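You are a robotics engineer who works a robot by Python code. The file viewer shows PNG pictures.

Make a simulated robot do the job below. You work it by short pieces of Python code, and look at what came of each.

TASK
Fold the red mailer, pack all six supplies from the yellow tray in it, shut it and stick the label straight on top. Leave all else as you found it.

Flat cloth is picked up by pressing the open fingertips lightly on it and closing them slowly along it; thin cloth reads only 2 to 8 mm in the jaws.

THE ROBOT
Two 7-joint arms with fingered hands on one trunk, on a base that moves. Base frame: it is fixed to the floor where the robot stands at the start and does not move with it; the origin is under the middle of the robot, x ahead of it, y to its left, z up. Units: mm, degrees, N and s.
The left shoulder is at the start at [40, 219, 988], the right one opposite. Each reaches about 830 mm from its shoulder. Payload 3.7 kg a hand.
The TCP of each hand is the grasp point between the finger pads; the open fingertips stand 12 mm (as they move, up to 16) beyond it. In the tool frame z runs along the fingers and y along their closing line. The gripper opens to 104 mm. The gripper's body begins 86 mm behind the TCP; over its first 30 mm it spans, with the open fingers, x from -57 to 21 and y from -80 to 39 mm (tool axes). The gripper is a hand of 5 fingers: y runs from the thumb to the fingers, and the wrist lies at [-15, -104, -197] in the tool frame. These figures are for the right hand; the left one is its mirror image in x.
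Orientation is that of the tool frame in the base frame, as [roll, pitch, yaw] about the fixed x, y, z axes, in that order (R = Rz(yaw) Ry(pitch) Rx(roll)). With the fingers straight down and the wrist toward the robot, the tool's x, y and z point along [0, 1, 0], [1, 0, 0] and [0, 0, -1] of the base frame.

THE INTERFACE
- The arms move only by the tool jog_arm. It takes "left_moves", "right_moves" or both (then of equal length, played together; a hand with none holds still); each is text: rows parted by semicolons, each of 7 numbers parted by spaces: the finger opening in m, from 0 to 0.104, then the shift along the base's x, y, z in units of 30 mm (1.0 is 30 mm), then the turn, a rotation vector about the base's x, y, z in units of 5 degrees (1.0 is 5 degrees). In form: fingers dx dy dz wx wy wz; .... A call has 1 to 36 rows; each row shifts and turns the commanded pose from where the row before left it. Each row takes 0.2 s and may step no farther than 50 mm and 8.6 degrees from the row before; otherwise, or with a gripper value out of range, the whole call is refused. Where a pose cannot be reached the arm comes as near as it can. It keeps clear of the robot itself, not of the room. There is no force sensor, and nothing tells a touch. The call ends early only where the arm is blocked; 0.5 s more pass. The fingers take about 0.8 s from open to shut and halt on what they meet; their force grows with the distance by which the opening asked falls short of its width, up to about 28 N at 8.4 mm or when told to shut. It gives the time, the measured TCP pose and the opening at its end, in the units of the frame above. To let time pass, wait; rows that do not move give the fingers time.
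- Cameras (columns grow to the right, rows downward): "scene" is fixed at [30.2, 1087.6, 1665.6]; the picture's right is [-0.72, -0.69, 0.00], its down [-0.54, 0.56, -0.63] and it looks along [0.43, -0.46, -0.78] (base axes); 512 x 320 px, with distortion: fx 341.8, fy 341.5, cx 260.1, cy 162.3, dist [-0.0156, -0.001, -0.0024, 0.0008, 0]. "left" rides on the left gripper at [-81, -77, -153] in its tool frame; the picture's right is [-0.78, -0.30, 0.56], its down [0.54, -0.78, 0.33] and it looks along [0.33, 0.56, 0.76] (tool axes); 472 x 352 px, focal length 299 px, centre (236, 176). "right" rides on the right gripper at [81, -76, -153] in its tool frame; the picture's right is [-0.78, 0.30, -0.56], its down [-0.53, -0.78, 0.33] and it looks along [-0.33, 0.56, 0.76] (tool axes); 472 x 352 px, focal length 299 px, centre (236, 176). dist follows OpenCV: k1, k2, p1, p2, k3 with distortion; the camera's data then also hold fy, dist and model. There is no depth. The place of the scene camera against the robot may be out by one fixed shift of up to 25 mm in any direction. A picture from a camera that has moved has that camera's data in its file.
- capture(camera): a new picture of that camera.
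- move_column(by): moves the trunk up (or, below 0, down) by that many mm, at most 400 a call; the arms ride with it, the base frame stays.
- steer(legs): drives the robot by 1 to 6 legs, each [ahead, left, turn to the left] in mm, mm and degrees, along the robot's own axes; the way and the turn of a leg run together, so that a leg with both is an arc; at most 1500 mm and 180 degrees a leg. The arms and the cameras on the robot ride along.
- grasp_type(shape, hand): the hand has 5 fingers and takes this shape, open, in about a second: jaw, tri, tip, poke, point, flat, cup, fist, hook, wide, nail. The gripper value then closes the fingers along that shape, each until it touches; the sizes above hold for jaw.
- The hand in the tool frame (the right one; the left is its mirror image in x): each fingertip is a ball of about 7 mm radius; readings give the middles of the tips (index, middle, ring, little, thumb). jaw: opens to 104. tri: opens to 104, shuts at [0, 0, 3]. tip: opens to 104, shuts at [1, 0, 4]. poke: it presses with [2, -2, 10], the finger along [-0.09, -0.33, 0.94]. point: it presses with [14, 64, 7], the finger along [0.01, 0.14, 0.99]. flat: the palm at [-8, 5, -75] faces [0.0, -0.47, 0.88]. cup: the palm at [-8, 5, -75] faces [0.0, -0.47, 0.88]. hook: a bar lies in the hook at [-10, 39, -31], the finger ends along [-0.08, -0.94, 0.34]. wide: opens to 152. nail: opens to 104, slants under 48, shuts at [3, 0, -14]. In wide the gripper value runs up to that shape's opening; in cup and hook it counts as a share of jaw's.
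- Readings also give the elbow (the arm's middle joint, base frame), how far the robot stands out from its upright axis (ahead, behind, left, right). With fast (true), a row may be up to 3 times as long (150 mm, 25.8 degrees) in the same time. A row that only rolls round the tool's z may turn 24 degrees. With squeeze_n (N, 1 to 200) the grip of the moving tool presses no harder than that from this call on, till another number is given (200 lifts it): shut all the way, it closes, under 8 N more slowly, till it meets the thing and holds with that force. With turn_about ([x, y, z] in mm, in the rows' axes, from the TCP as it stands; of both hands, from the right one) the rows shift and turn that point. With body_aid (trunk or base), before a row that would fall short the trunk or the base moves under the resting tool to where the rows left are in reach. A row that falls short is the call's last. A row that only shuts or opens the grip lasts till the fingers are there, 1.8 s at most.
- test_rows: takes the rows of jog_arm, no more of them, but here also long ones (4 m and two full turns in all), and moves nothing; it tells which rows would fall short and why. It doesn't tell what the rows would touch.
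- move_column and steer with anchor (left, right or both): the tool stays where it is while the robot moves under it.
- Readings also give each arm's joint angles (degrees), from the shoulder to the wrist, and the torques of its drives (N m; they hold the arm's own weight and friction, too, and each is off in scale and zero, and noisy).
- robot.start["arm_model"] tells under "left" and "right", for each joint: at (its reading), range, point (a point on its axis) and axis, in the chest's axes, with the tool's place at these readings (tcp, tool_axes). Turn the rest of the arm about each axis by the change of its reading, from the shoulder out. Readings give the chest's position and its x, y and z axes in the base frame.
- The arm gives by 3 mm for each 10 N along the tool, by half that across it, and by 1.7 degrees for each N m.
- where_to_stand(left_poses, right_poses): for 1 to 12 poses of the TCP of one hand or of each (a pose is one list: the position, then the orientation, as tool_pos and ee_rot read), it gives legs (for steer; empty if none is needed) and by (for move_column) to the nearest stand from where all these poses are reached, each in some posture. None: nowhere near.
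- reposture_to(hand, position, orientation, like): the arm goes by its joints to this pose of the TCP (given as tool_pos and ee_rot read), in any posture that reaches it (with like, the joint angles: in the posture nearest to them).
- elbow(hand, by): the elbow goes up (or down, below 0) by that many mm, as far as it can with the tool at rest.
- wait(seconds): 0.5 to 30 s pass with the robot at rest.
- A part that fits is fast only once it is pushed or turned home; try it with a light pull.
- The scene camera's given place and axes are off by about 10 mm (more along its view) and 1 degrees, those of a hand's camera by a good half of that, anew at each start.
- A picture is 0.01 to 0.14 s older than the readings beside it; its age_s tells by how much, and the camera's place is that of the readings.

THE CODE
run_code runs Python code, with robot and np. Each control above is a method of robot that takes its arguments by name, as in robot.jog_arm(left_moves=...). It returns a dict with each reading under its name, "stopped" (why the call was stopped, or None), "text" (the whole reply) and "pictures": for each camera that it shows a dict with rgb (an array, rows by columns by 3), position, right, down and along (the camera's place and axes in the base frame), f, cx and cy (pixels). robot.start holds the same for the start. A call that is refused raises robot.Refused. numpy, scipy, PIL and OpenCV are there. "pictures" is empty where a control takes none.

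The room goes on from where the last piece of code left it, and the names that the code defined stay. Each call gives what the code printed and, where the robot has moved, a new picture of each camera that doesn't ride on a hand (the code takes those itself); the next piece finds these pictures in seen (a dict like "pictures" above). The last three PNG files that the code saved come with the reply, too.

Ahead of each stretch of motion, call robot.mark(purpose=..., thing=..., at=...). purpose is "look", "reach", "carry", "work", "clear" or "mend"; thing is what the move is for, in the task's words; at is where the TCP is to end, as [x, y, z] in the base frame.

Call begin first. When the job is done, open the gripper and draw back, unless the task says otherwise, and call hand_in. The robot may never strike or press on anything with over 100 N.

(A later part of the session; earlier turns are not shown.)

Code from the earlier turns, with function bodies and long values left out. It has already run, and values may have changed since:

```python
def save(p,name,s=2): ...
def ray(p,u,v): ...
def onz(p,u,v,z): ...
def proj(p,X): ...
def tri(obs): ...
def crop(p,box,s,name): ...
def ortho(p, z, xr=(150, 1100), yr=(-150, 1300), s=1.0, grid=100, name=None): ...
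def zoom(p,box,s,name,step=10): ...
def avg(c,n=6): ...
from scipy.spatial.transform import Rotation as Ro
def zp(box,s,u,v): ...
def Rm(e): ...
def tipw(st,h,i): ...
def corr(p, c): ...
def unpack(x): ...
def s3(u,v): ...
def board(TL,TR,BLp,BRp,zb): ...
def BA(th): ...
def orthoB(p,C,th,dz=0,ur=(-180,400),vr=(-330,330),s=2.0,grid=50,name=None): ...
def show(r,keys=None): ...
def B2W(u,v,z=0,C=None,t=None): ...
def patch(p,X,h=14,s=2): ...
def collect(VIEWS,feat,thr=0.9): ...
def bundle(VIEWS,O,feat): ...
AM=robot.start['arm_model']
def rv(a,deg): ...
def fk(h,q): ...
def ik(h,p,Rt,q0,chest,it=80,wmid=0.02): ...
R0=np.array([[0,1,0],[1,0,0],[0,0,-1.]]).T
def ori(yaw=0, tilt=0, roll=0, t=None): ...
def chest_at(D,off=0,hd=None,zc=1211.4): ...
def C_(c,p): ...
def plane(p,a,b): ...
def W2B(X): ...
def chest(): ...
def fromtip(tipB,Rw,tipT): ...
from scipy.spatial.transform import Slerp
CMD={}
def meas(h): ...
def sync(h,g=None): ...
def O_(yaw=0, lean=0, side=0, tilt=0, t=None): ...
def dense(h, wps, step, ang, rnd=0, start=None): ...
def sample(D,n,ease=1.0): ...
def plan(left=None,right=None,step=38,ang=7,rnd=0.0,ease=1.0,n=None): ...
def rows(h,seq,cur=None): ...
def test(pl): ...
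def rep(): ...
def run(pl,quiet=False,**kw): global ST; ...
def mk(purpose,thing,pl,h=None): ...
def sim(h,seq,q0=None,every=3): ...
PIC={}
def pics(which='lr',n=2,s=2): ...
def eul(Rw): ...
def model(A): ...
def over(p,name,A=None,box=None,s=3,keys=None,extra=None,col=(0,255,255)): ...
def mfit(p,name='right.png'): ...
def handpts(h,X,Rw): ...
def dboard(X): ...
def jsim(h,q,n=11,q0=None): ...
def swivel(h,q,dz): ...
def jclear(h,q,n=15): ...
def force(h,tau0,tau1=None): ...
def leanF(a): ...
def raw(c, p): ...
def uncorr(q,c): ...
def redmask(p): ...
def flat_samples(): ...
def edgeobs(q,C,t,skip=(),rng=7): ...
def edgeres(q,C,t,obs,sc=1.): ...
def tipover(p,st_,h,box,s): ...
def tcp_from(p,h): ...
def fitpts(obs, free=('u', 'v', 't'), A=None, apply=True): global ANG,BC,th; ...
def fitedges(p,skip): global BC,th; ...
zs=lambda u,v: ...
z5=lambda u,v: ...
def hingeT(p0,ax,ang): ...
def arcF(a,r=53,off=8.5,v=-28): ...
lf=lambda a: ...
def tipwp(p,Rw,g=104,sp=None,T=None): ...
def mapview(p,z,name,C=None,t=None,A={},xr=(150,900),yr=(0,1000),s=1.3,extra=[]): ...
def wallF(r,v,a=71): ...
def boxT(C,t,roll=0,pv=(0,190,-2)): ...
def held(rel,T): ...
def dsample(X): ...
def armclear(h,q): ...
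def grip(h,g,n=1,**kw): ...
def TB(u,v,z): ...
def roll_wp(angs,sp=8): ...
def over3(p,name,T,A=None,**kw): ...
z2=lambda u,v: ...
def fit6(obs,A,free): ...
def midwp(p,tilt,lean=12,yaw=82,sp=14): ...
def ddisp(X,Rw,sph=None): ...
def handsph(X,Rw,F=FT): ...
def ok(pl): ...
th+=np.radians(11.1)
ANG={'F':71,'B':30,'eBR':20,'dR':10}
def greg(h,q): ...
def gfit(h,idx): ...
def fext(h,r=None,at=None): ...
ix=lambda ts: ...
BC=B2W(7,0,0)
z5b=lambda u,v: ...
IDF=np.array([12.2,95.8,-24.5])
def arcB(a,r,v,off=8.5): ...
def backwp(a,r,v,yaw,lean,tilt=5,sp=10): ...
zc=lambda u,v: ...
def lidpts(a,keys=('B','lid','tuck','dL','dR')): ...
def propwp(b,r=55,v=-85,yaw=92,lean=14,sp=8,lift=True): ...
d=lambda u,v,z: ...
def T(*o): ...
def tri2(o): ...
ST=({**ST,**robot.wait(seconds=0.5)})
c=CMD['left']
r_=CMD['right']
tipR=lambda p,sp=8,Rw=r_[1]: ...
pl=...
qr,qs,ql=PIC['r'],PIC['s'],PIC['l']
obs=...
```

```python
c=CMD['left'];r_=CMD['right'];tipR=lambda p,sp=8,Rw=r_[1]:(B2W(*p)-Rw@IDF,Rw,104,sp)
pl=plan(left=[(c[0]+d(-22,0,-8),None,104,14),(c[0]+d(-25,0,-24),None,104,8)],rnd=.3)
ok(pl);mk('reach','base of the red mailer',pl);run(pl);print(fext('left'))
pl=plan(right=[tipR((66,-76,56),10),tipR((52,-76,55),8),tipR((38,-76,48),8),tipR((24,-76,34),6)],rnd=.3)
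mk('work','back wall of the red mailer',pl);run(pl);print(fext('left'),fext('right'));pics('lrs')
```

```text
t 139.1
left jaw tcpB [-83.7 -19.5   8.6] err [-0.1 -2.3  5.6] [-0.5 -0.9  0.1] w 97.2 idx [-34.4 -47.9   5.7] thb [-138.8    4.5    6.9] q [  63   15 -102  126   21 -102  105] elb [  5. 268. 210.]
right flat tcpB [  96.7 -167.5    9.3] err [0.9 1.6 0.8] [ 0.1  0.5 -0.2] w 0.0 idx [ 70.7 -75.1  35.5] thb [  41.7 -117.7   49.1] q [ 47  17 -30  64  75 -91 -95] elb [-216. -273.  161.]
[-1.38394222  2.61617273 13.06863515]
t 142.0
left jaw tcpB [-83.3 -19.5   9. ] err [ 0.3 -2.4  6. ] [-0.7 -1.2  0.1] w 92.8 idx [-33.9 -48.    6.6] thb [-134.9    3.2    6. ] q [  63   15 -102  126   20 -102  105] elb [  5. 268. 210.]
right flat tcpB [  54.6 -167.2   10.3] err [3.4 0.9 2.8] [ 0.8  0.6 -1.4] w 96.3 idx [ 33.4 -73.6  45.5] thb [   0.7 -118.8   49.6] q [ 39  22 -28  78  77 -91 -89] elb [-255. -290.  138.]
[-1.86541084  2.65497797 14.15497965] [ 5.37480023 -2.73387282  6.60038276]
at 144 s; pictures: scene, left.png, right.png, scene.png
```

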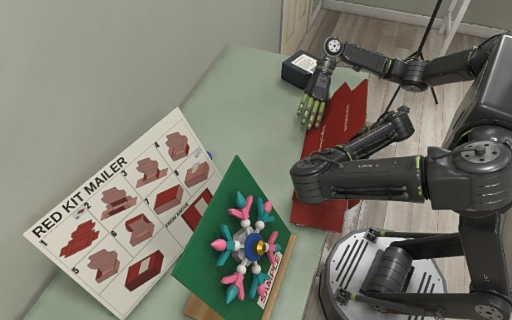

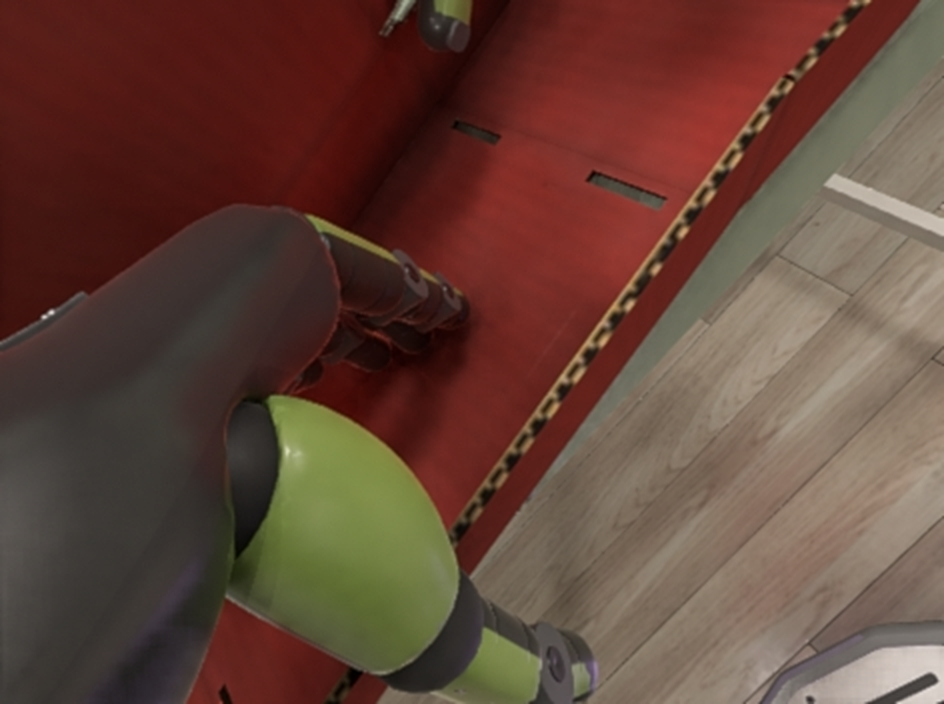

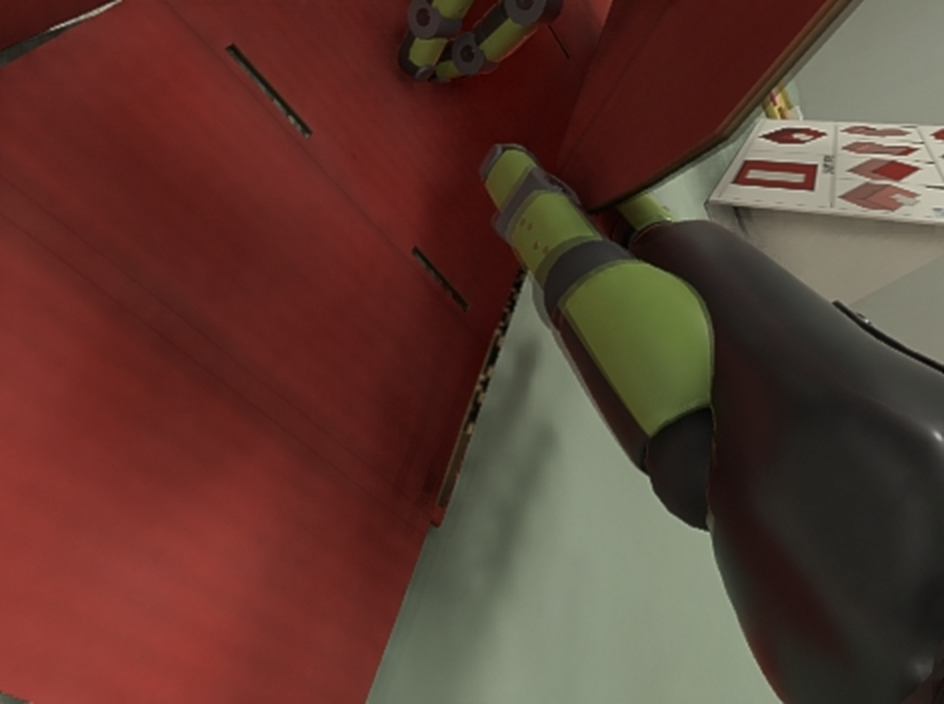

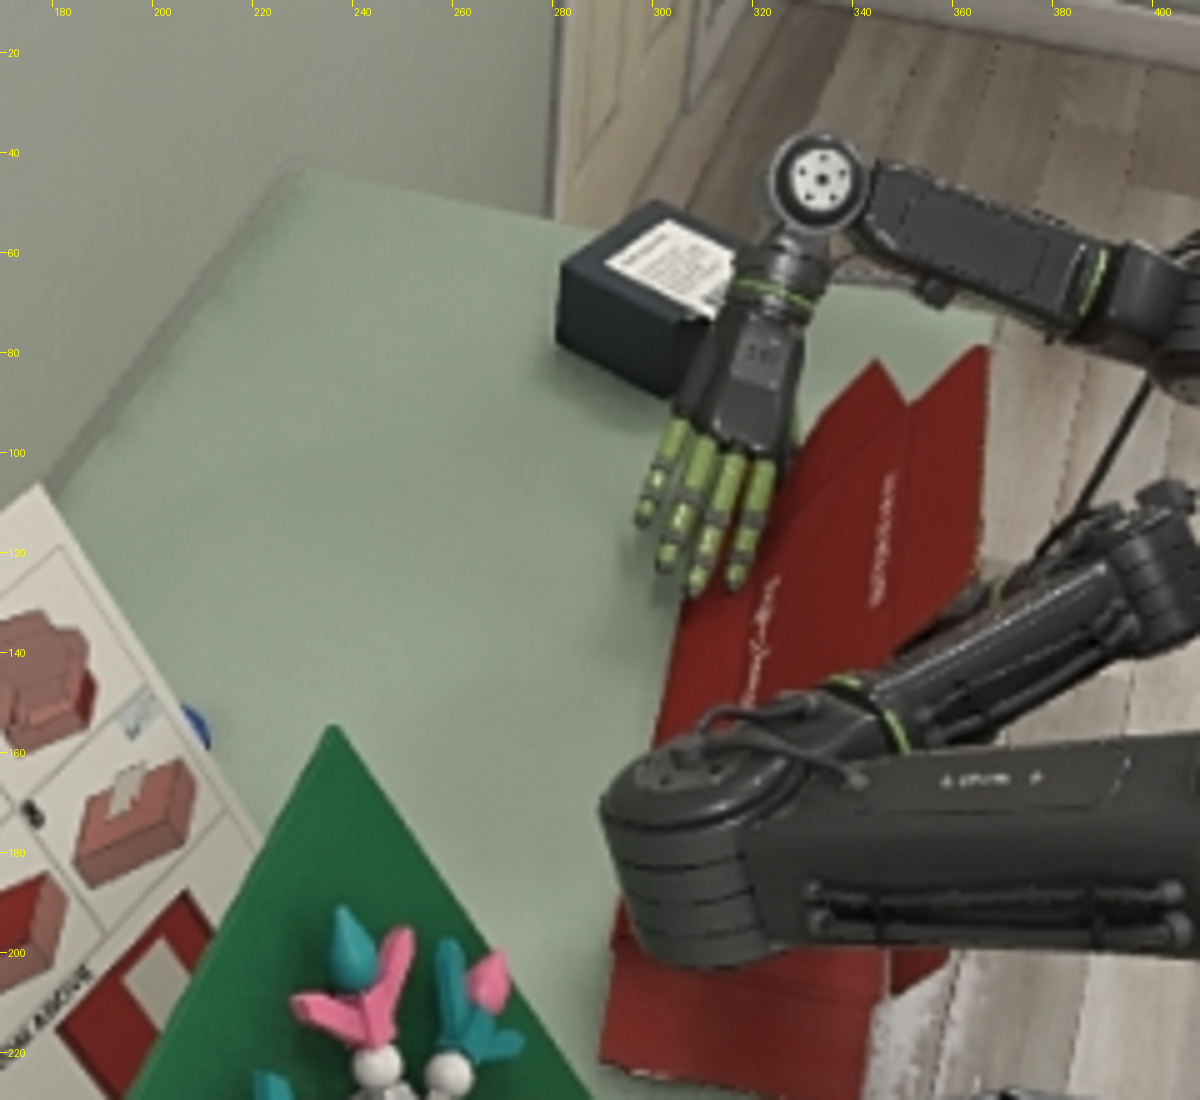

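```python
qr,qs,ql=PIC['r'],PIC['s'],PIC['l']
obs=[(qr,('slR0',0),z2(418,247)),(qr,('slR0',1),z2(470,307)),(qr,('slR1',0),z2(233,43)),(qr,('slR1',1),z2(312,133)),(qr,('oR',2),z2(440,526)),
(ql,('slR0',1),z2(451,126)),(ql,('slR0',3),z2(501,136)),(ql,('slR1',2),z2(592,171)),(ql,('slR1',3),z2(667,199)),
(qs,('iL',10),zs(599,1060)),(qs,('dR',5),zs(877,359)),(qs,('tuck',2),zs(987,346)),(qs,('lid',1),zs(910,406)),(qr,('eBR',2),z2(438,505)),(ql,('lid',0),z2(383,37))]
fitpts(obs,free=('u','v','t','B','lid','eBR','dR'),A={**ANG,'B':125})
over(PIC['l'],'a.png',s=2);over(PIC['r'],'b.png',s=2);over(PIC['s'],'c.png',box=(250,50,400,250),s=5)
rep();print('nC',0.915*BC[0]+0.403*BC[1],'t',-0.403*BC[0]+0.915*BC[1])
```

```text
{'u': np.float64(-19.4), 'v': np.float64(-0.6), 't': np.float64(1.2), 'B': np.float64(122.5), 'lid': np.float64(-2.5), 'eBR': np.float64(0.8), 'dR': np.float64(-6.9)} res [-0.4  0.3  0.1 -0.2  1.4  1.8  1.   0.1  1.4  0.7  1.6  2.6  2.6  1.3
  3.4  1.1  2.8  1.  -0.3 -0.2  0.4 -0.7  0.8 -2.2  1.  -2.5 -0.4  1.5
 -0.6  1.5]
pose [356.6 425.9 853.6] 30.18
left jaw tcpB [-64.2 -17.6   9. ] err [ 0.3 -2.4  6. ] [-0.8 -1.2  0.1] w 92.8 idx [-15.5 -47.    6.6] thb [-115.4    6.2    6. ] q [  63   15 -102  126   20 -102  105] elb [ 30. 268. 210.]
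right flat tcpB [  70.5 -168.2   10.3] err [3.4 0.8 2.8] [ 0.8  0.5 -1.4] w 96.3 idx [ 51.3 -74.1  45.5] thb [  17.6 -118.6   49.6] q [ 39  22 -28  78  77 -91 -89] elb [-242. -285.  138.]
nC 497.9093549509296 t 245.99044028977357
at 144 s; pictures: a.png, b.png, c.png
```

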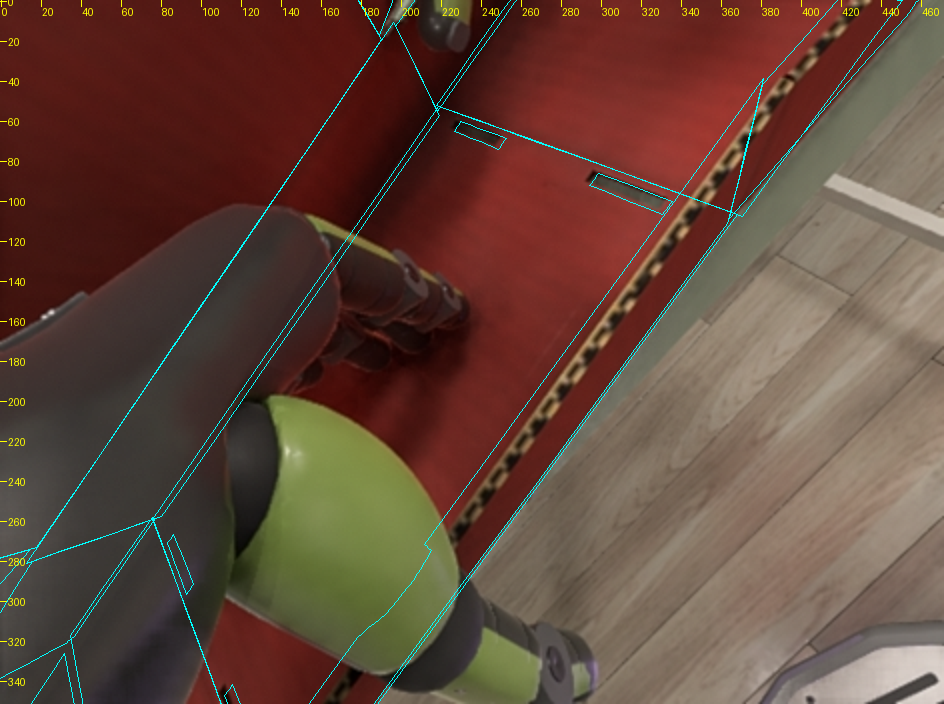

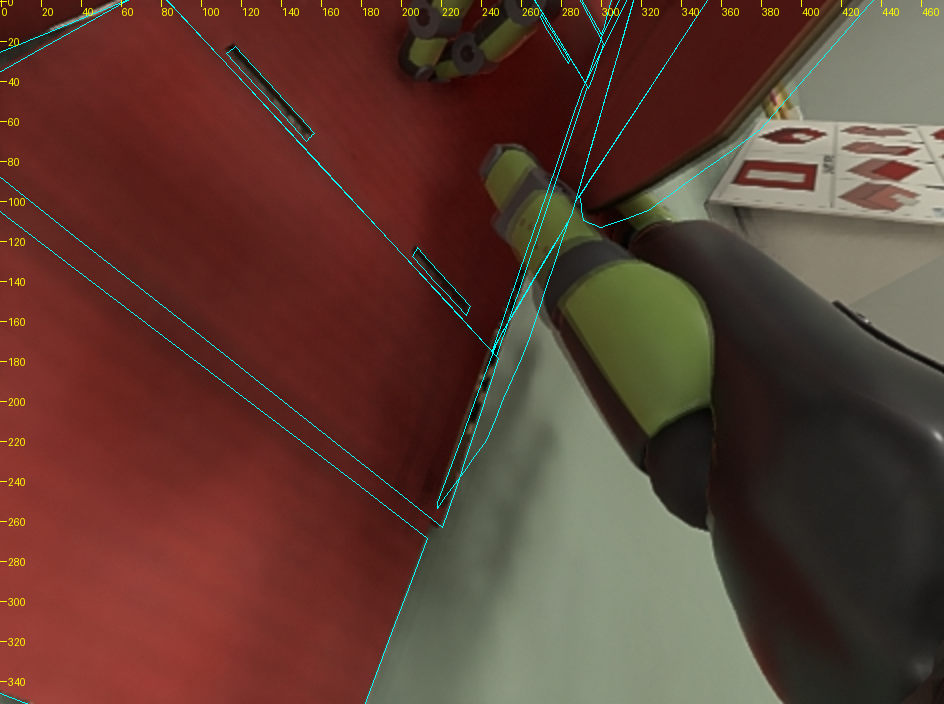

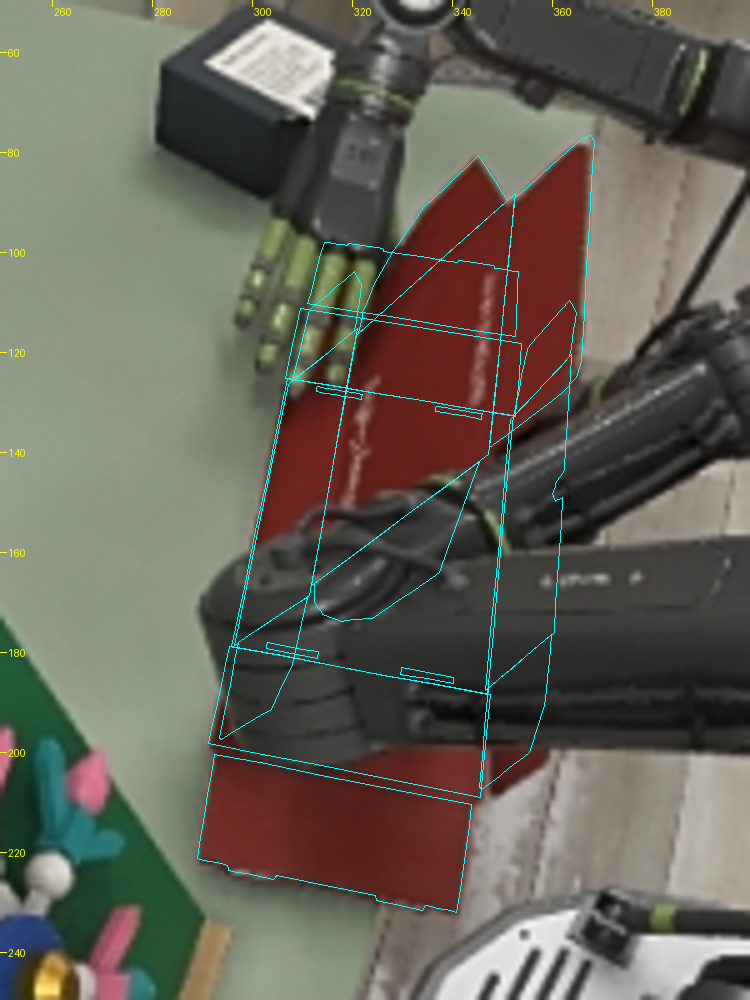

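```python
print(AM['left']['range'],AM['right']['range'])
THB=np.array([0,-60,2.]);IDJ=np.array([6,59,3.])
def mir(h,x): x=np.array(x,float);x[0]*=(1 if h=='right' else -1);return x
def OH(h,yaw=0,lean=0,tilt=0,roll=0,t=None):
    # hand-relative: yaw>0 swings the wrist outboard, lean>0 pitches the fingers forward (toward tool y), roll about tool z
    s=1 if h=='right' else -1
    return BA(th if t is None else t)@rv([0,0,1],s*yaw)@rv([0,1,0],-lean)@rv([1,0,0],s*tilt)@rv([0,0,1],s*roll)@R0
BC0,th0=BC.copy(),th
BC=np.array([347.8,393.5,BC[2]]);th=np.radians(23.8)
def chain(h,ws,q0=None,lab=''):
    q=np.array(ST[h+'_joint angles'] if q0 is None else q0,float);prev=None
    for w in ws:
        if prev is not None:
            sl=Slerp([0,1],Ro.from_matrix([prev[1],w[1]]))
            for s_ in np.linspace(0,1,8)[1:-1]: q,e,ps=ik(h,prev[0]+(w[0]-prev[0])*s_,sl(s_).as_matrix(),q,chest(),it=20)
        q,e,ps=ik(h,w[0],w[1],q,chest(),it=60);prev=w
        print(lab,h[0],W2B(w[0]).round(),q.round().astype(int),f'e{e:.0f}','elb',W2B(ps[3]).round(),'wr',W2B(ps[5]).round(),'smp',armclear(h,q))
    return q
def TP(h,p,Rw,T=THB,g=104,sp=None):
    p=np.array(p,float)
    if h=='left': p[1]*=-1
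    w=(B2W(*p)-Rw@mir(h,T),Rw,g);return w+(sp,) if sp else w
print('shoulders',[W2B(chest()[1]@fk(h,np.zeros(7))[2][1]+chest()[0]).round() for h in('left','right')])
for h in('right','left'):
    st=(*meas(h),104)
    q=chain(h,[st,TP(h,(-54,-245,-14),OH(h,25,60)),TP(h,(-54,-172,58),OH(h,35,55)),TP(h,(-96,-168,30),OH(h,10,0)),TP(h,(-50,-71,30),OH(h,10,0)),TP(h,(96,-170,30),OH(h,10,0),IDJ),TP(h,(50,-71,30),OH(h,10,0),IDJ),
      TP(h,(-56,-172,-14),OH(h,25,60)),TP(h,(-56,-105,55),OH(h,55,45)),TP(h,(0,-127,40),OH(h,90,45)),TP(h,(0,-125,20),OH(h,90,0)),TP(h,(5,41,0),OH(h,90,0))])
    print()
BC,th=BC0,th0
```

```text
[[-66.0, 170.0], [-23.0, 147.0], [-147.0, 147.0], [2.0, 144.0], [-164.0, 164.0], [-115.0, 115.0], [-172.0, 172.0]] [[-66.0, 170.0], [-23.0, 147.0], [-147.0, 147.0], [2.0, 144.0], [-164.0, 164.0], [-115.0, 115.0], [-172.0, 172.0]]
shoulders [array([-259.,  294.,  357.]), array([-358., -133.,  356.])]
 r [ 110. -133.   10.] [ 49  33 -51  78  93 -77 -88] e0 elb [-184. -336.  183.] wr [  98. -256.  197.] smp 587
 r [ -28. -233.   39.] [-19   5  29 107 110 -64 -90] e0 elb [-449. -152.   52.] wr [-224. -341.   47.] smp 684
 r [ -27. -153.  108.] [-21  14  18 126 100 -55 -69] e0 elb [-466. -193.   63.] wr [-200. -293.  136.] smp 683
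 r [ -37. -158.   32.] [ 10  48 -30 137  30 -78  31] e0 elb [-355. -366.  140.] wr [-137. -190.  229.] smp 587
 r [  9. -61.  32.] [ 45  39 -70 129  25 -82  56] e0 elb [-216. -354.  177.] wr [-91. -93. 229.] smp 482
 r [  39. -186.   33.] [ 48  58 -66 122  41 -61  42] e0 elb [-278. -417.  237.] wr [ -61. -219.  230.] smp 586
 r [ -7. -87.  33.] [ 48  46 -74 133  27 -77  59] e0 elb [-234. -384.  204.] wr [-107. -120.  230.] smp 512
 r [ -30. -160.   39.] [  25   71  -87  115 -110  -52  154] e0 elb [-373. -430.  243.] wr [-226. -268.   47.] smp 658
 r [-32. -71.  99.] [  94   64 -141  126 -113  -30  172] e3 elb [-273. -440.  351.] wr [-143. -255.  164.] smp 633
 r [  0. -86.  84.] [ 110   33 -147   99 -134  -70  172] e197 elb [-140. -351.  433.] wr [  35. -240.  226.] smp 581
 r [ -0. -65.  22.] [ 127    4 -147  118 -112  -31  172] e246 elb [-105. -206.  535.] wr [-22. -66. 291.] smp 444
 r [  5. 101.   2.] [ 118  -19 -147  102  -95  -24  172] e120 elb [-70. -81. 480.] wr [ -7.  44. 222.] smp 325

 l [-41.   1.   9.] [  59   16  -99  126   18 -103  101] e0 elb [ 15. 300. 195.] wr [-140.   51.  204.] smp 108
 l [-28. 233.  39.] [ -10   68  -73  126 -102  -76  126] e0 elb [-213.  577.  221.] wr [-224.  341.   47.] smp 278
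 l [-27. 153. 108.] [ -7  67 -66 144 -86 -57 106] e0 elb [-203.  574.  218.] wr [-200.  293.  136.] smp 282
 l [-37. 158.  32.] [  -7   20  -34  144  -12 -103   38] e32 elb [-257.  396.   56.] wr [-125.  183.  209.] smp 279
 l [ 9. 61. 32.] [   1   -4  -35  131  -25 -101   26] e0 elb [-248.  256.   42.] wr [-91.  93. 229.] smp 296
 l [ 39. 186.  33.] [  0  24 -20 140   4 -98  34] e0 elb [-212.  409.   65.] wr [-61. 219. 230.] smp 218
 l [-7. 87. 33.] [  -5   -3  -33  137  -26 -101   22] e0 elb [-274.  270.   41.] wr [-107.  120.  230.] smp 307
 l [-30. 160.  39.] [ -14   53  -66  126 -100  -66  113] e0 elb [-244.  540.  156.] wr [-226.  268.   47.] smp 287
 l [-32.  71.  99.] [  5  59 -60 144 -45 -32  78] e0 elb [-174.  546.  183.] wr [-143.  255.  164.] smp 242
 l [ 0. 86. 84.] [ 23  63 -55 119 -32  26  81] e0 elb [-127.  547.  217.] wr [ 15. 299. 149.] smp 103
 l [ 0. 65. 22.] [  19   26  -33  122 -126   86  155] e0 elb [-121.  394.   89.] wr [ 15. 169. 219.] smp 170
 l [   5. -101.    2.] [  30    2  -47   98 -141   81  159] e0 elb [-93. 251.  89.] wr [ 20.   3. 199.] smp 186
at 144 s; pictures: none, as the robot has not moved
```

```python
c0,A0=chest(); print(c0,A0.round(3),[k for k in ST if 'chest' in k or 'base' in k or 'robot' in k or 'column' in k])
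BC0,th0=BC.copy(),th
BC=np.array([347.8,393.5,BC[2]]);th=np.radians(23.8)
shL=A0@fk('left',np.zeros(7))[2][1]+c0;shR=A0@fk('right',np.zeros(7))[2][1]+c0;shm=(shL+shR)/2;hd0=np.degrees(np.arctan2(shL[0]-shR[0],shL[1]-shR[1]))*-1;print(shm,hd0)
chest0=chest
def stance(u,v,z,hd=23.8):
    Q=rv([0,0,1],hd-hd0);return (B2W(u,v,z)+Q@(c0-shm),Q@A0)
for u_,z_ in((-400,280),(-440,300)):
    CH=stance(u_,0,z_);chest=lambda *a:CH;print('---',u_,z_)
    h='right';q0=np.array([10,20,-20,110,40,-70,-30.])
    chain(h,[TP(h,(-60,-245,-24),OH(h,25,50)),TP(h,(-56,-174,58),OH(h,45,50)),TP(h,(-96,-168,30),OH(h,10,0)),TP(h,(-50,-71,30),OH(h,10,0)),TP(h,(96,-170,30),OH(h,10,0),IDJ),TP(h,(50,-71,30),OH(h,10,0),IDJ),
      TP(h,(-64,-172,-24),OH(h,20,55)),TP(h,(-56,-105,55),OH(h,55,45)),TP(h,(0,-127,40),OH(h,90,45)),TP(h,(0,-125,20),OH(h,90,0)),TP(h,(5,41,0),OH(h,90,0))],q0)
chest=chest0;BC,th=BC0,th0
```

```text
[  -6.1  337.6 1209.6] [[ 0.982 -0.187  0.001]
 [ 0.187  0.982  0.   ]
 [-0.001  0.     1.   ]] ['robot x, y, heading', 'chest position', 'chest axes']
[  33.3917509   342.61540292 1210.09480748] 10.771556530701913
--- -400 280
 r [ -26. -229.   23.] [-25  25  13 129  77 -26 -46] e0 elb [-505. -357.   13.] wr [-218. -335.   70.] smp 718
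 r [ -30. -148.  105.] [ -9  33   7 134  78 -41 -32] e0 elb [-420. -395.   15.] wr [-174. -313.  152.] smp 695
 r [ -37. -158.   32.] [ 56  54 -64 136  41 -85  63] e0 elb [-227. -464.  174.] wr [-137. -190.  229.] smp 587
 r [  9. -61.  32.] [ 80  35 -89 121  44 -82  78] e0 elb [-133. -384.  231.] wr [-91. -93. 229.] smp 482
 r [  39. -186.   33.] [ 71  56 -78 120  49 -71  57] e0 elb [-214. -470.  221.] wr [ -61. -219.  230.] smp 586
 r [ -7. -87.  33.] [ 79  41 -88 126  44 -82  78] e0 elb [-151. -410.  229.] wr [-107. -120.  230.] smp 512
 r [ -33. -161.   26.] [ 11  66 -61 133 -68 -48 110] e0 elb [-364. -501.  138.] wr [-236. -251.   54.] smp 647
 r [-32. -71.  99.] [ 51  68 -73 132  -3  -9  70] e0 elb [-291. -506.  198.] wr [-143. -255.  164.] smp 633
 r [  0. -86.  84.] [ 64  55 -78  95 -19  50  86] e0 elb [-221. -468.  196.] wr [  15. -299.  149.] smp 636
 r [ -0. -65.  22.] [ 86  41 -96 100 -72  51 141] e0 elb [-147. -411.  261.] wr [  15. -170.  219.] smp 516
 r [  5. 101.   2.] [  88   12 -103   84  -74   42  154] e0 elb [ -86. -269.  266.] wr [ 20.  -4. 199.] smp 354
--- -440 300
 r [ -26. -229.   23.] [-18  27   7 120  78 -23 -48] e0 elb [-506. -366.   25.] wr [-218. -335.   70.] smp 718
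 r [ -30. -148.  105.] [ -2  35   0 125  81 -37 -37] e0 elb [-430. -399.   37.] wr [-174. -313.  152.] smp 695
 r [ -37. -158.   32.] [ 49  49 -57 126  38 -84  55] e0 elb [-265. -446.  162.] wr [-137. -190.  229.] smp 587
 r [  9. -61.  32.] [ 73  33 -83 111  41 -79  70] e0 elb [-174. -375.  220.] wr [-91. -93. 229.] smp 482
 r [  39. -186.   33.] [ 68  51 -75 110  48 -68  52] e0 elb [-239. -453.  222.] wr [ -61. -219.  230.] smp 586
 r [ -7. -87.  33.] [ 72  39 -83 117  41 -79  70] e0 elb [-191. -401.  222.] wr [-107. -120.  230.] smp 512
 r [ -33. -161.   26.] [  9  59 -53 124 -67 -39 110] e0 elb [-402. -482.  125.] wr [-236. -251.   54.] smp 647
 r [-32. -71.  99.] [ 54  63 -76 123  -8  -4  75] e0 elb [-308. -493.  208.] wr [-143. -255.  164.] smp 633
 r [  0. -86.  84.] [ 63  48 -76  82 -21  56  85] e0 elb [-237. -442.  199.] wr [  15. -299.  149.] smp 636
 r [ -0. -65.  22.] [ 82  36 -93  89 -70  54 133] e0 elb [-174. -390.  262.] wr [  15. -170.  219.] smp 516
 r [  5. 101.   2.] [ 81  10 -95  72 -75  49 144] e0 elb [-128. -252.  248.] wr [ 20.  -4. 199.] smp 354
at 144 s; pictures: none, as the robot has not moved
```

```python
r_=CMD['right'];print(W2B(r_[0]+r_[1]@IDF))
R1=r_[1];W1=[tipR((62,-75,50),14),tipR((86,-79,54),14),tipR((104,-96,53),16)]
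W2=[tipR((120,-135,54),22),tipR((130,-182,68),26),tipR((112,-215,112),30,O_(80,14,tilt=4)),tipR((20,-215,150),38,O_(52,0,tilt=4))]
pl=plan(right=W1+W2,rnd=.4);test(pl);print([ddisp(p,R_) for p,R_,g in pl['right']]);sim('right',pl['right'])
```

```text
[ 41.82321628 -76.28710662  34.        ]
TEST 17 every row is in reach
right fingertips at the last pose, as now bent (base frame): [[483.0, 254.0, 1008.0], [507.0, 259.0, 1000.0], [528.0, 248.0, 1004.0], [547.0, 222.0, 1014.0], [449.0, 215.0, 1024.0]]
[60, 65, 68, 69, 68, 61, 49, 40, 33, 34, 42, 55, 66, 64, 67, 69, 74]
   0 [ 44  28 -40  78  85 -84 -89] e0 elb [-241. -315.  161.] wr [  49. -287.  200.]
   3 [ 56  28 -54  68  95 -79 -92] e0 elb [-207. -324.  205.] wr [  85. -290.  215.]
   6 [  63   23  -56   50   98  -82 -103] e0 elb [-177. -310.  229.] wr [ 116. -331.  216.]
   9 [  69   21  -53   31   98  -89 -114] e0 elb [-157. -305.  260.] wr [ 120. -398.  235.]
   12 [ 59  43 -49  68 103 -80 -83] e0 elb [-261. -381.  242.] wr [  28. -422.  273.]
   15 [ 49  62 -45  97 104 -71 -51] e0 elb [-363. -418.  262.] wr [ -73. -402.  303.]
   16 [ 47  66 -44 101 104 -69 -47] e0 elb [-379. -421.  268.] wr [ -89. -399.  308.]
at 146 s; pictures: scene
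```

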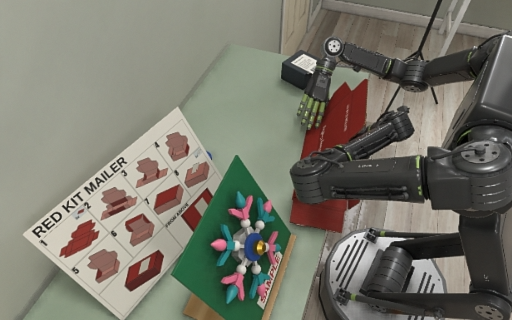

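```python
c=CMD['left']
pl=plan(left=[(c[0]+d(0,0,.5),None,104,.05),(c[0]+d(6,0,40),None,104,20),(c[0]+d(20,0,115),OH('left',35),104,25)],right=W1+W2,rnd=.4)
ok(pl);mk('clear','back wall of the red mailer',pl);run(pl);pics('lrs')
```

```text
t 152.4
left jaw tcpB [-44.  -15.5 117.9] err [ 0.5 -0.2 -0.1] [ 0.3 -0.1  0.2] w 102.9 idx [ -1.3 -53.  113.9] thb [-93.4  19.5 117. ] q [  75   20  -88  134   40 -101   92] elb [ 57. 282. 283.]
right flat tcpB [ -25.  -296.6  120.7] err [ 3.2 -0.2  1.9] [ 0.5  0.3 -0.2] w 96.3 idx [  24.2 -215.5  151.6] thb [ -24.1 -230.1  172.4] q [ 30  46 -10 101  86 -93 -45] elb [-345. -368.  178.]
at 152 s; pictures: scene, left.png, right.png, scene.png
```

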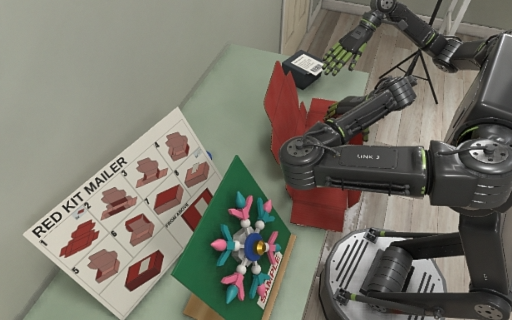

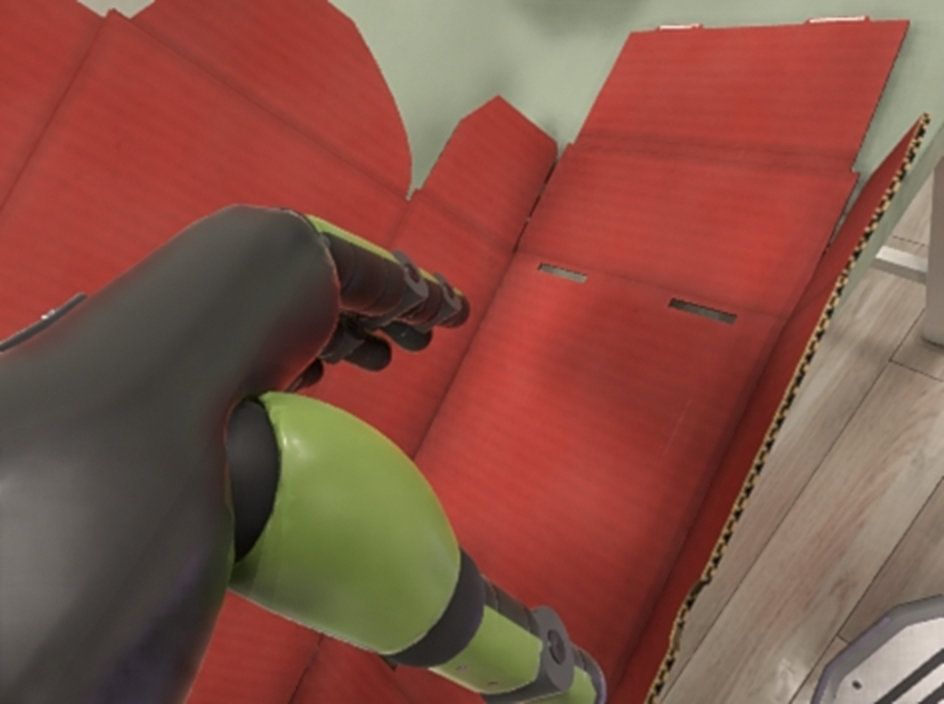

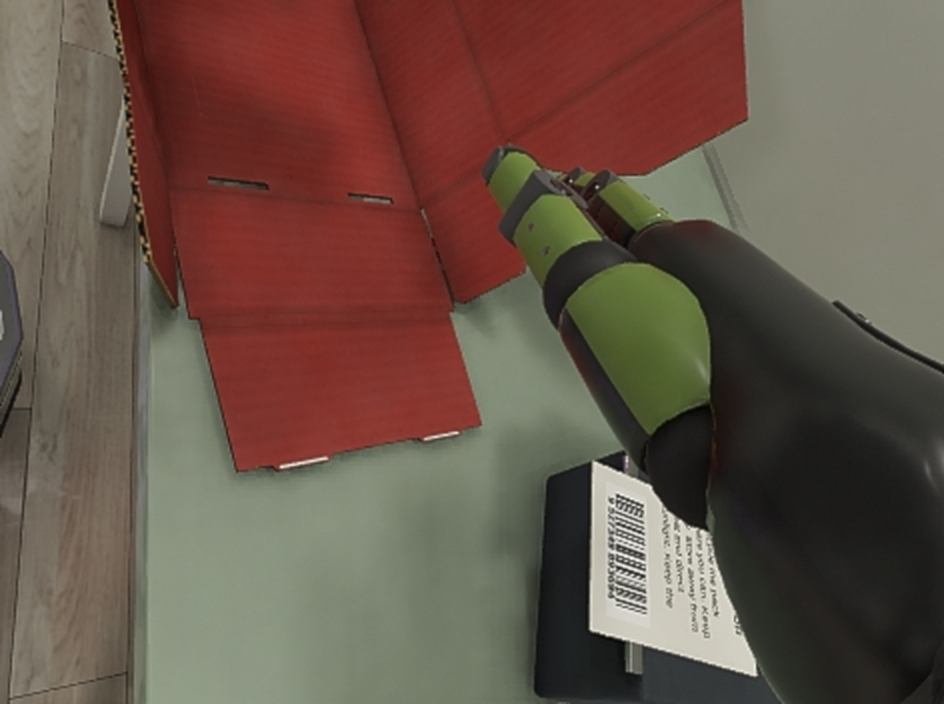

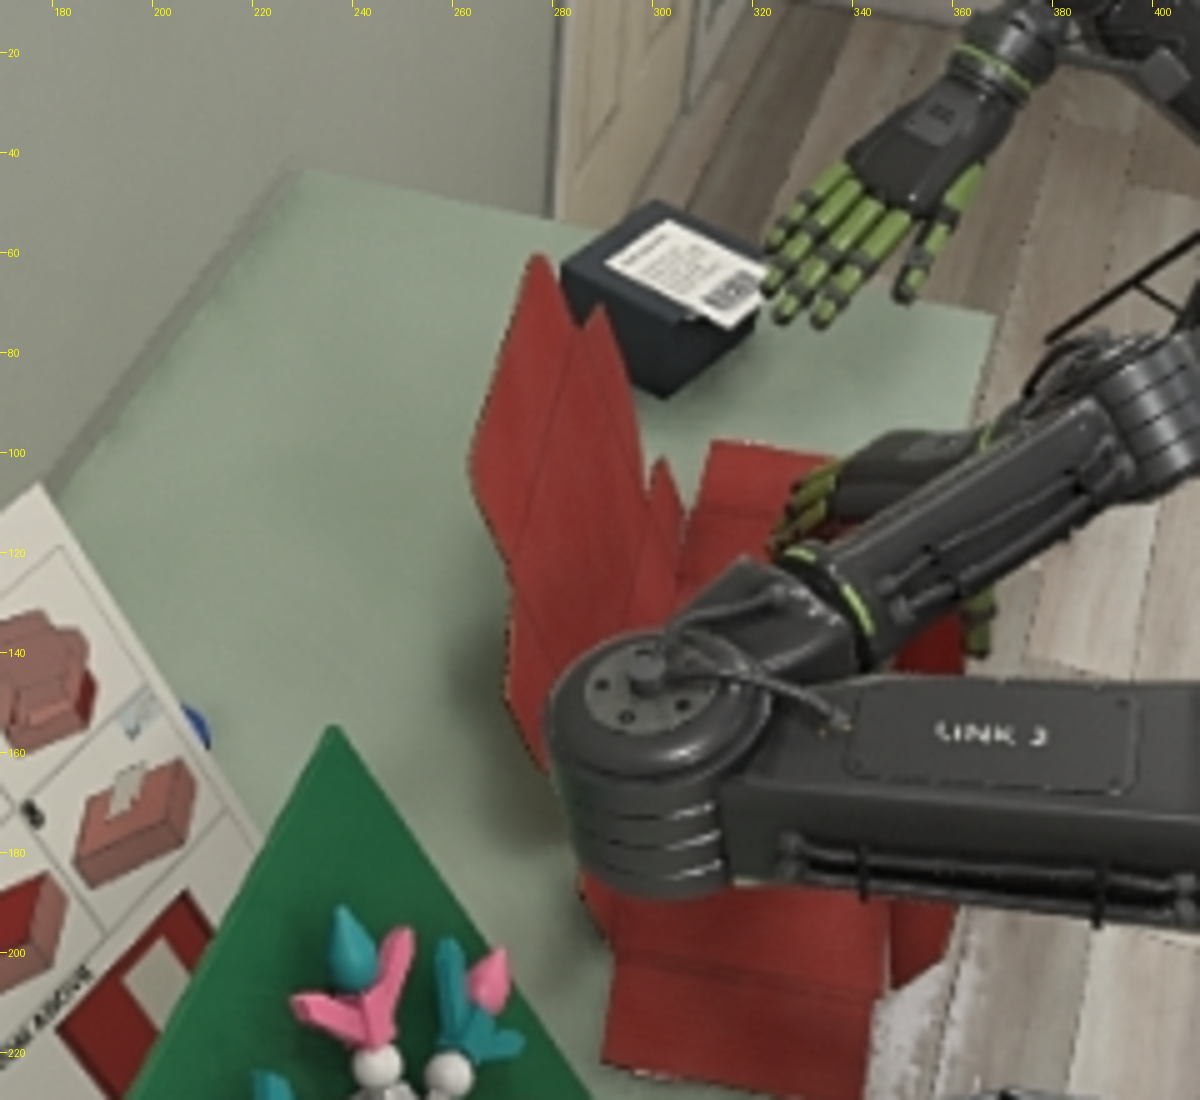

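```python
qr,qs,ql=PIC['r'],PIC['s'],PIC['l']
obs=[(qr,('slR0',0),z2(347,193)),(qr,('slR0',1),z2(391,198)),(qr,('slR1',0),z2(207,177)),(qr,('slR1',1),z2(268,184)),(qr,('oR',2),z2(453,311)),(qr,('oR',1),z2(189,317)),(qr,('iR',1),z2(238,470)),(qr,('iR',10),z2(482,424)),
(ql,('slR0',1),z2(537,269)),(ql,('slR0',3),z2(587,275)),(ql,('slR1',2),z2(672,298)),(ql,('slR1',3),z2(738,316)),(ql,('iR',1),z2(909,20)),(ql,('iR',10),z2(631,32)),(ql,('oR',1),z2(858,172)),(ql,('oR',2),z2(568,143)),
(qs,('iL',10),zs(601,1061)),(qs,('iR',10),zs(711,441)),(qs,('dR',5),zs(601,304)),(qs,('tuck',2),zs(537,255)),(ql,('eBR',3),z2(499,96)),(ql,('lid',0),z2(409,199)),(ql,('lid',1),z2(110,12)),(qr,('dR',5),z2(747,119)),(ql,('eFR',3),z2(924,116)),(qr,('eFR',3),z2(147,262)),(qs,('eFL',2),zs(893,990))]
fitpts(obs,free=('u','v','t','B','lid','eBR','dR','F','eFR'),A={**ANG,'B':60})
over(PIC['l'],'a.png',s=2);over(PIC['r'],'b.png',s=2);over(PIC['s'],'c.png',box=(250,50,400,250),s=5)
rep();print('nC',0.915*BC[0]+0.403*BC[1],'t',-0.403*BC[0]+0.915*BC[1])
for uv in((149,360),(148,520),(146,700)):
    X=onz(qr,*z2(*uv),850.5);print(X.round(),0.915*X[0]+0.403*X[1])
```

```text
{'u': np.float64(2.9), 'v': np.float64(-1.0), 't': np.float64(1.4), 'B': np.float64(65.9), 'lid': np.float64(2.4), 'eBR': np.float64(-2.1), 'dR': np.float64(-1.4), 'F': np.float64(70.1), 'eFR': np.float64(-7.4)} res [ 1.   0.4  0.6  0.4  1.4  0.2  0.1  0.1  0.9 -0.2  1.4  0.2  0.4  1.4
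  0.1  0.9  0.8  1.5  0.3  0.7  0.8  0.8 -0.4  0.4  0.6  2.3  0.4  1.9
  0.9  1.6  0.   1.2  0.4  0.   0.1 -0.   0.3  0.2  0.  -2.  -0.1 -0.2
  0.4  2.6  0.3  0.2  0.5  0.1  1.6  0.   2.2  0.1 -1.6 -0.9]
pose [359.6 426.5 853.6] 31.55
left jaw tcpB [-47.3 -13.4 117.9] err [ 0.5 -0.2 -0.1] [ 0.3 -0.1  0.2] w 102.9 idx [ -5.5 -51.9 113.9] thb [-95.8  22.7 117. ] q [  75   20  -88  134   40 -101   92] elb [ 61. 282. 283.]
right flat tcpB [ -35.  -294.9  120.7] err [ 3.2 -0.2  1.9] [ 0.5  0.3 -0.2] w 96.3 idx [  16.1 -214.9  151.6] thb [ -32.5 -228.4  172.4] q [ 30  46 -10 101  86 -93 -45] elb [-357. -358.  178.]
nC 500.91045176874877 t 245.34831226122236
[385. 198. 850.] 431.960255466298
[412. 135. 850.] 431.28575978866627
[437.  76. 850.] 430.3796284171763
at 152 s; pictures: a.png, b.png, c.png
```

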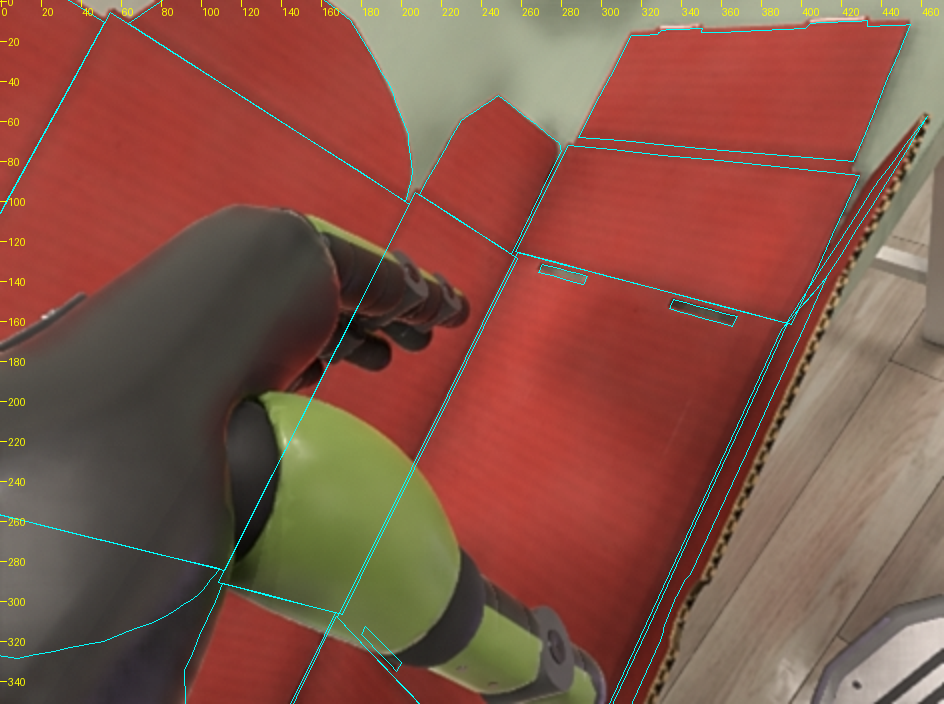

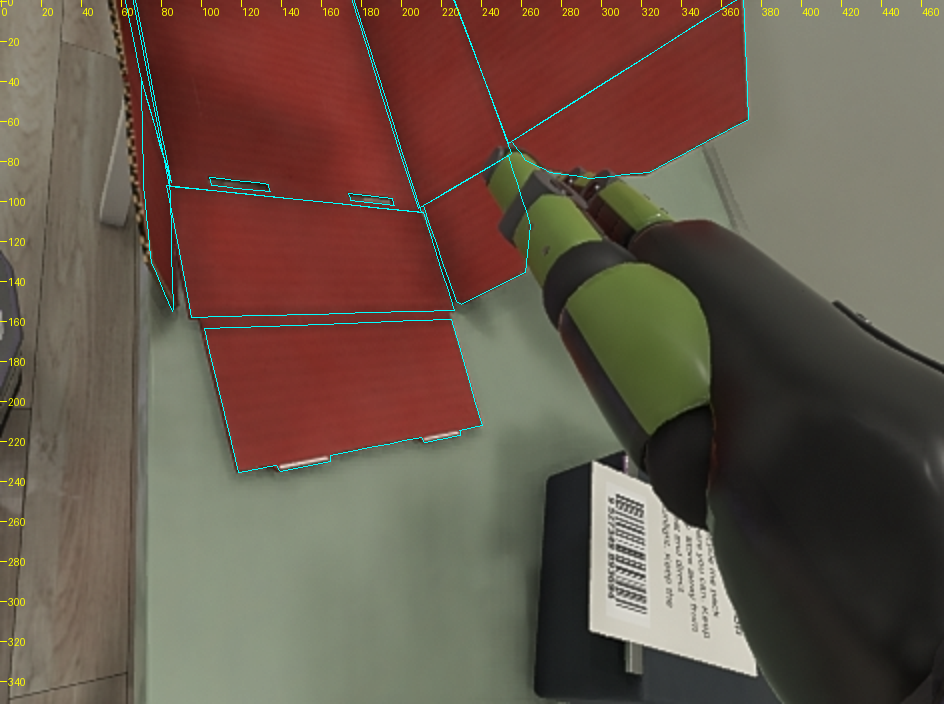

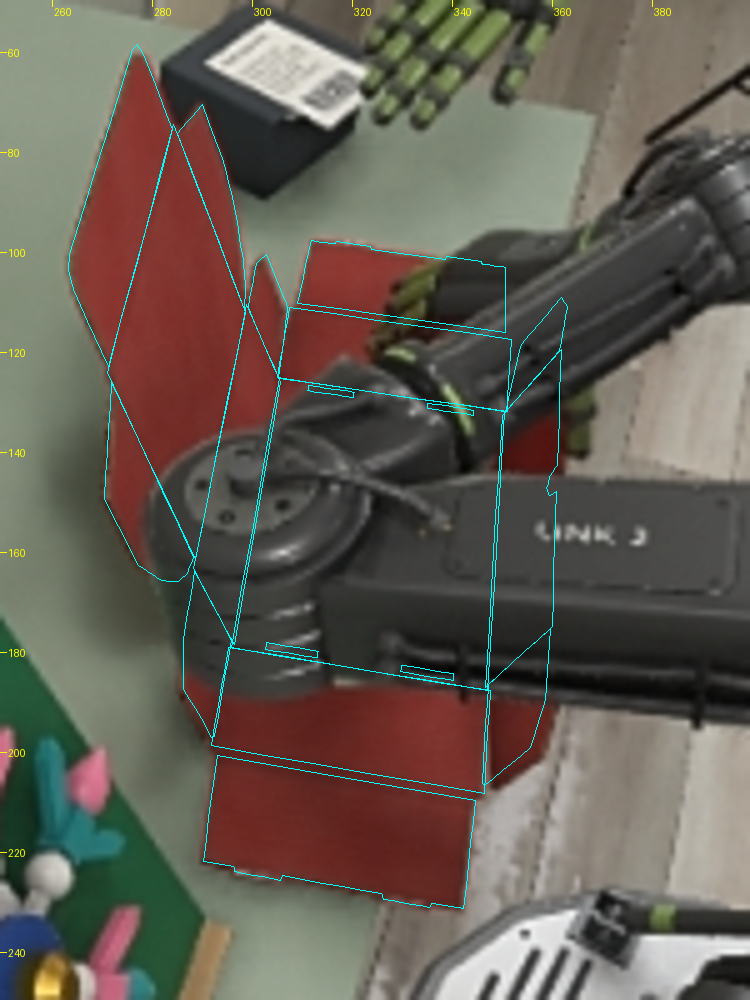

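```python
robot.mark(purpose='reach',thing='side flaps of the red mailer',at=[float(x) for x in B2W(0,-101,0).round()])
r=robot.steer(legs=[[-109,-122,13]],anchor='left');ST={**ST,**r};print(r['stopped'],ST['robot x, y, heading'])
r=robot.move_column(by=-56,anchor='left');ST={**ST,**r};print(r['stopped'],ST['chest position'])
r=robot.grasp_type(shape='jaw',hand='right');ST={**ST,**r};print(r['stopped'])
sync('left');sync('right',104);rep();pics('lrs')
over(PIC['l'],'a.png',s=2);over(PIC['r'],'b.png',s=2)
```

```text
None [-76.8, 188.3, 23.8]
None [-74.6, 192.3, 1153.9]
None
left jaw tcpB [-46.4 -10.6 118.9] err [0. 0. 0.] [0. 0. 0.] w 102.9 idx [ -4.5 -49.  114.9] thb [-95.1  25.3 118. ] q [ 84  32 -81 118  58 -77  58] elb [-131.  356.  279.]
right jaw tcpB [ -85.9 -298.7   62.9] err [0. 0. 0.] [0. 0. 0.] w 97.7 idx [ -64.9 -242.2   65.1] thb [-116.  -340.9   55.5] q [ 31  46 -10 100  86 -93 -45] elb [-381. -432.  120.]
at 159 s; pictures: scene, scene.png, a.png, b.png
```

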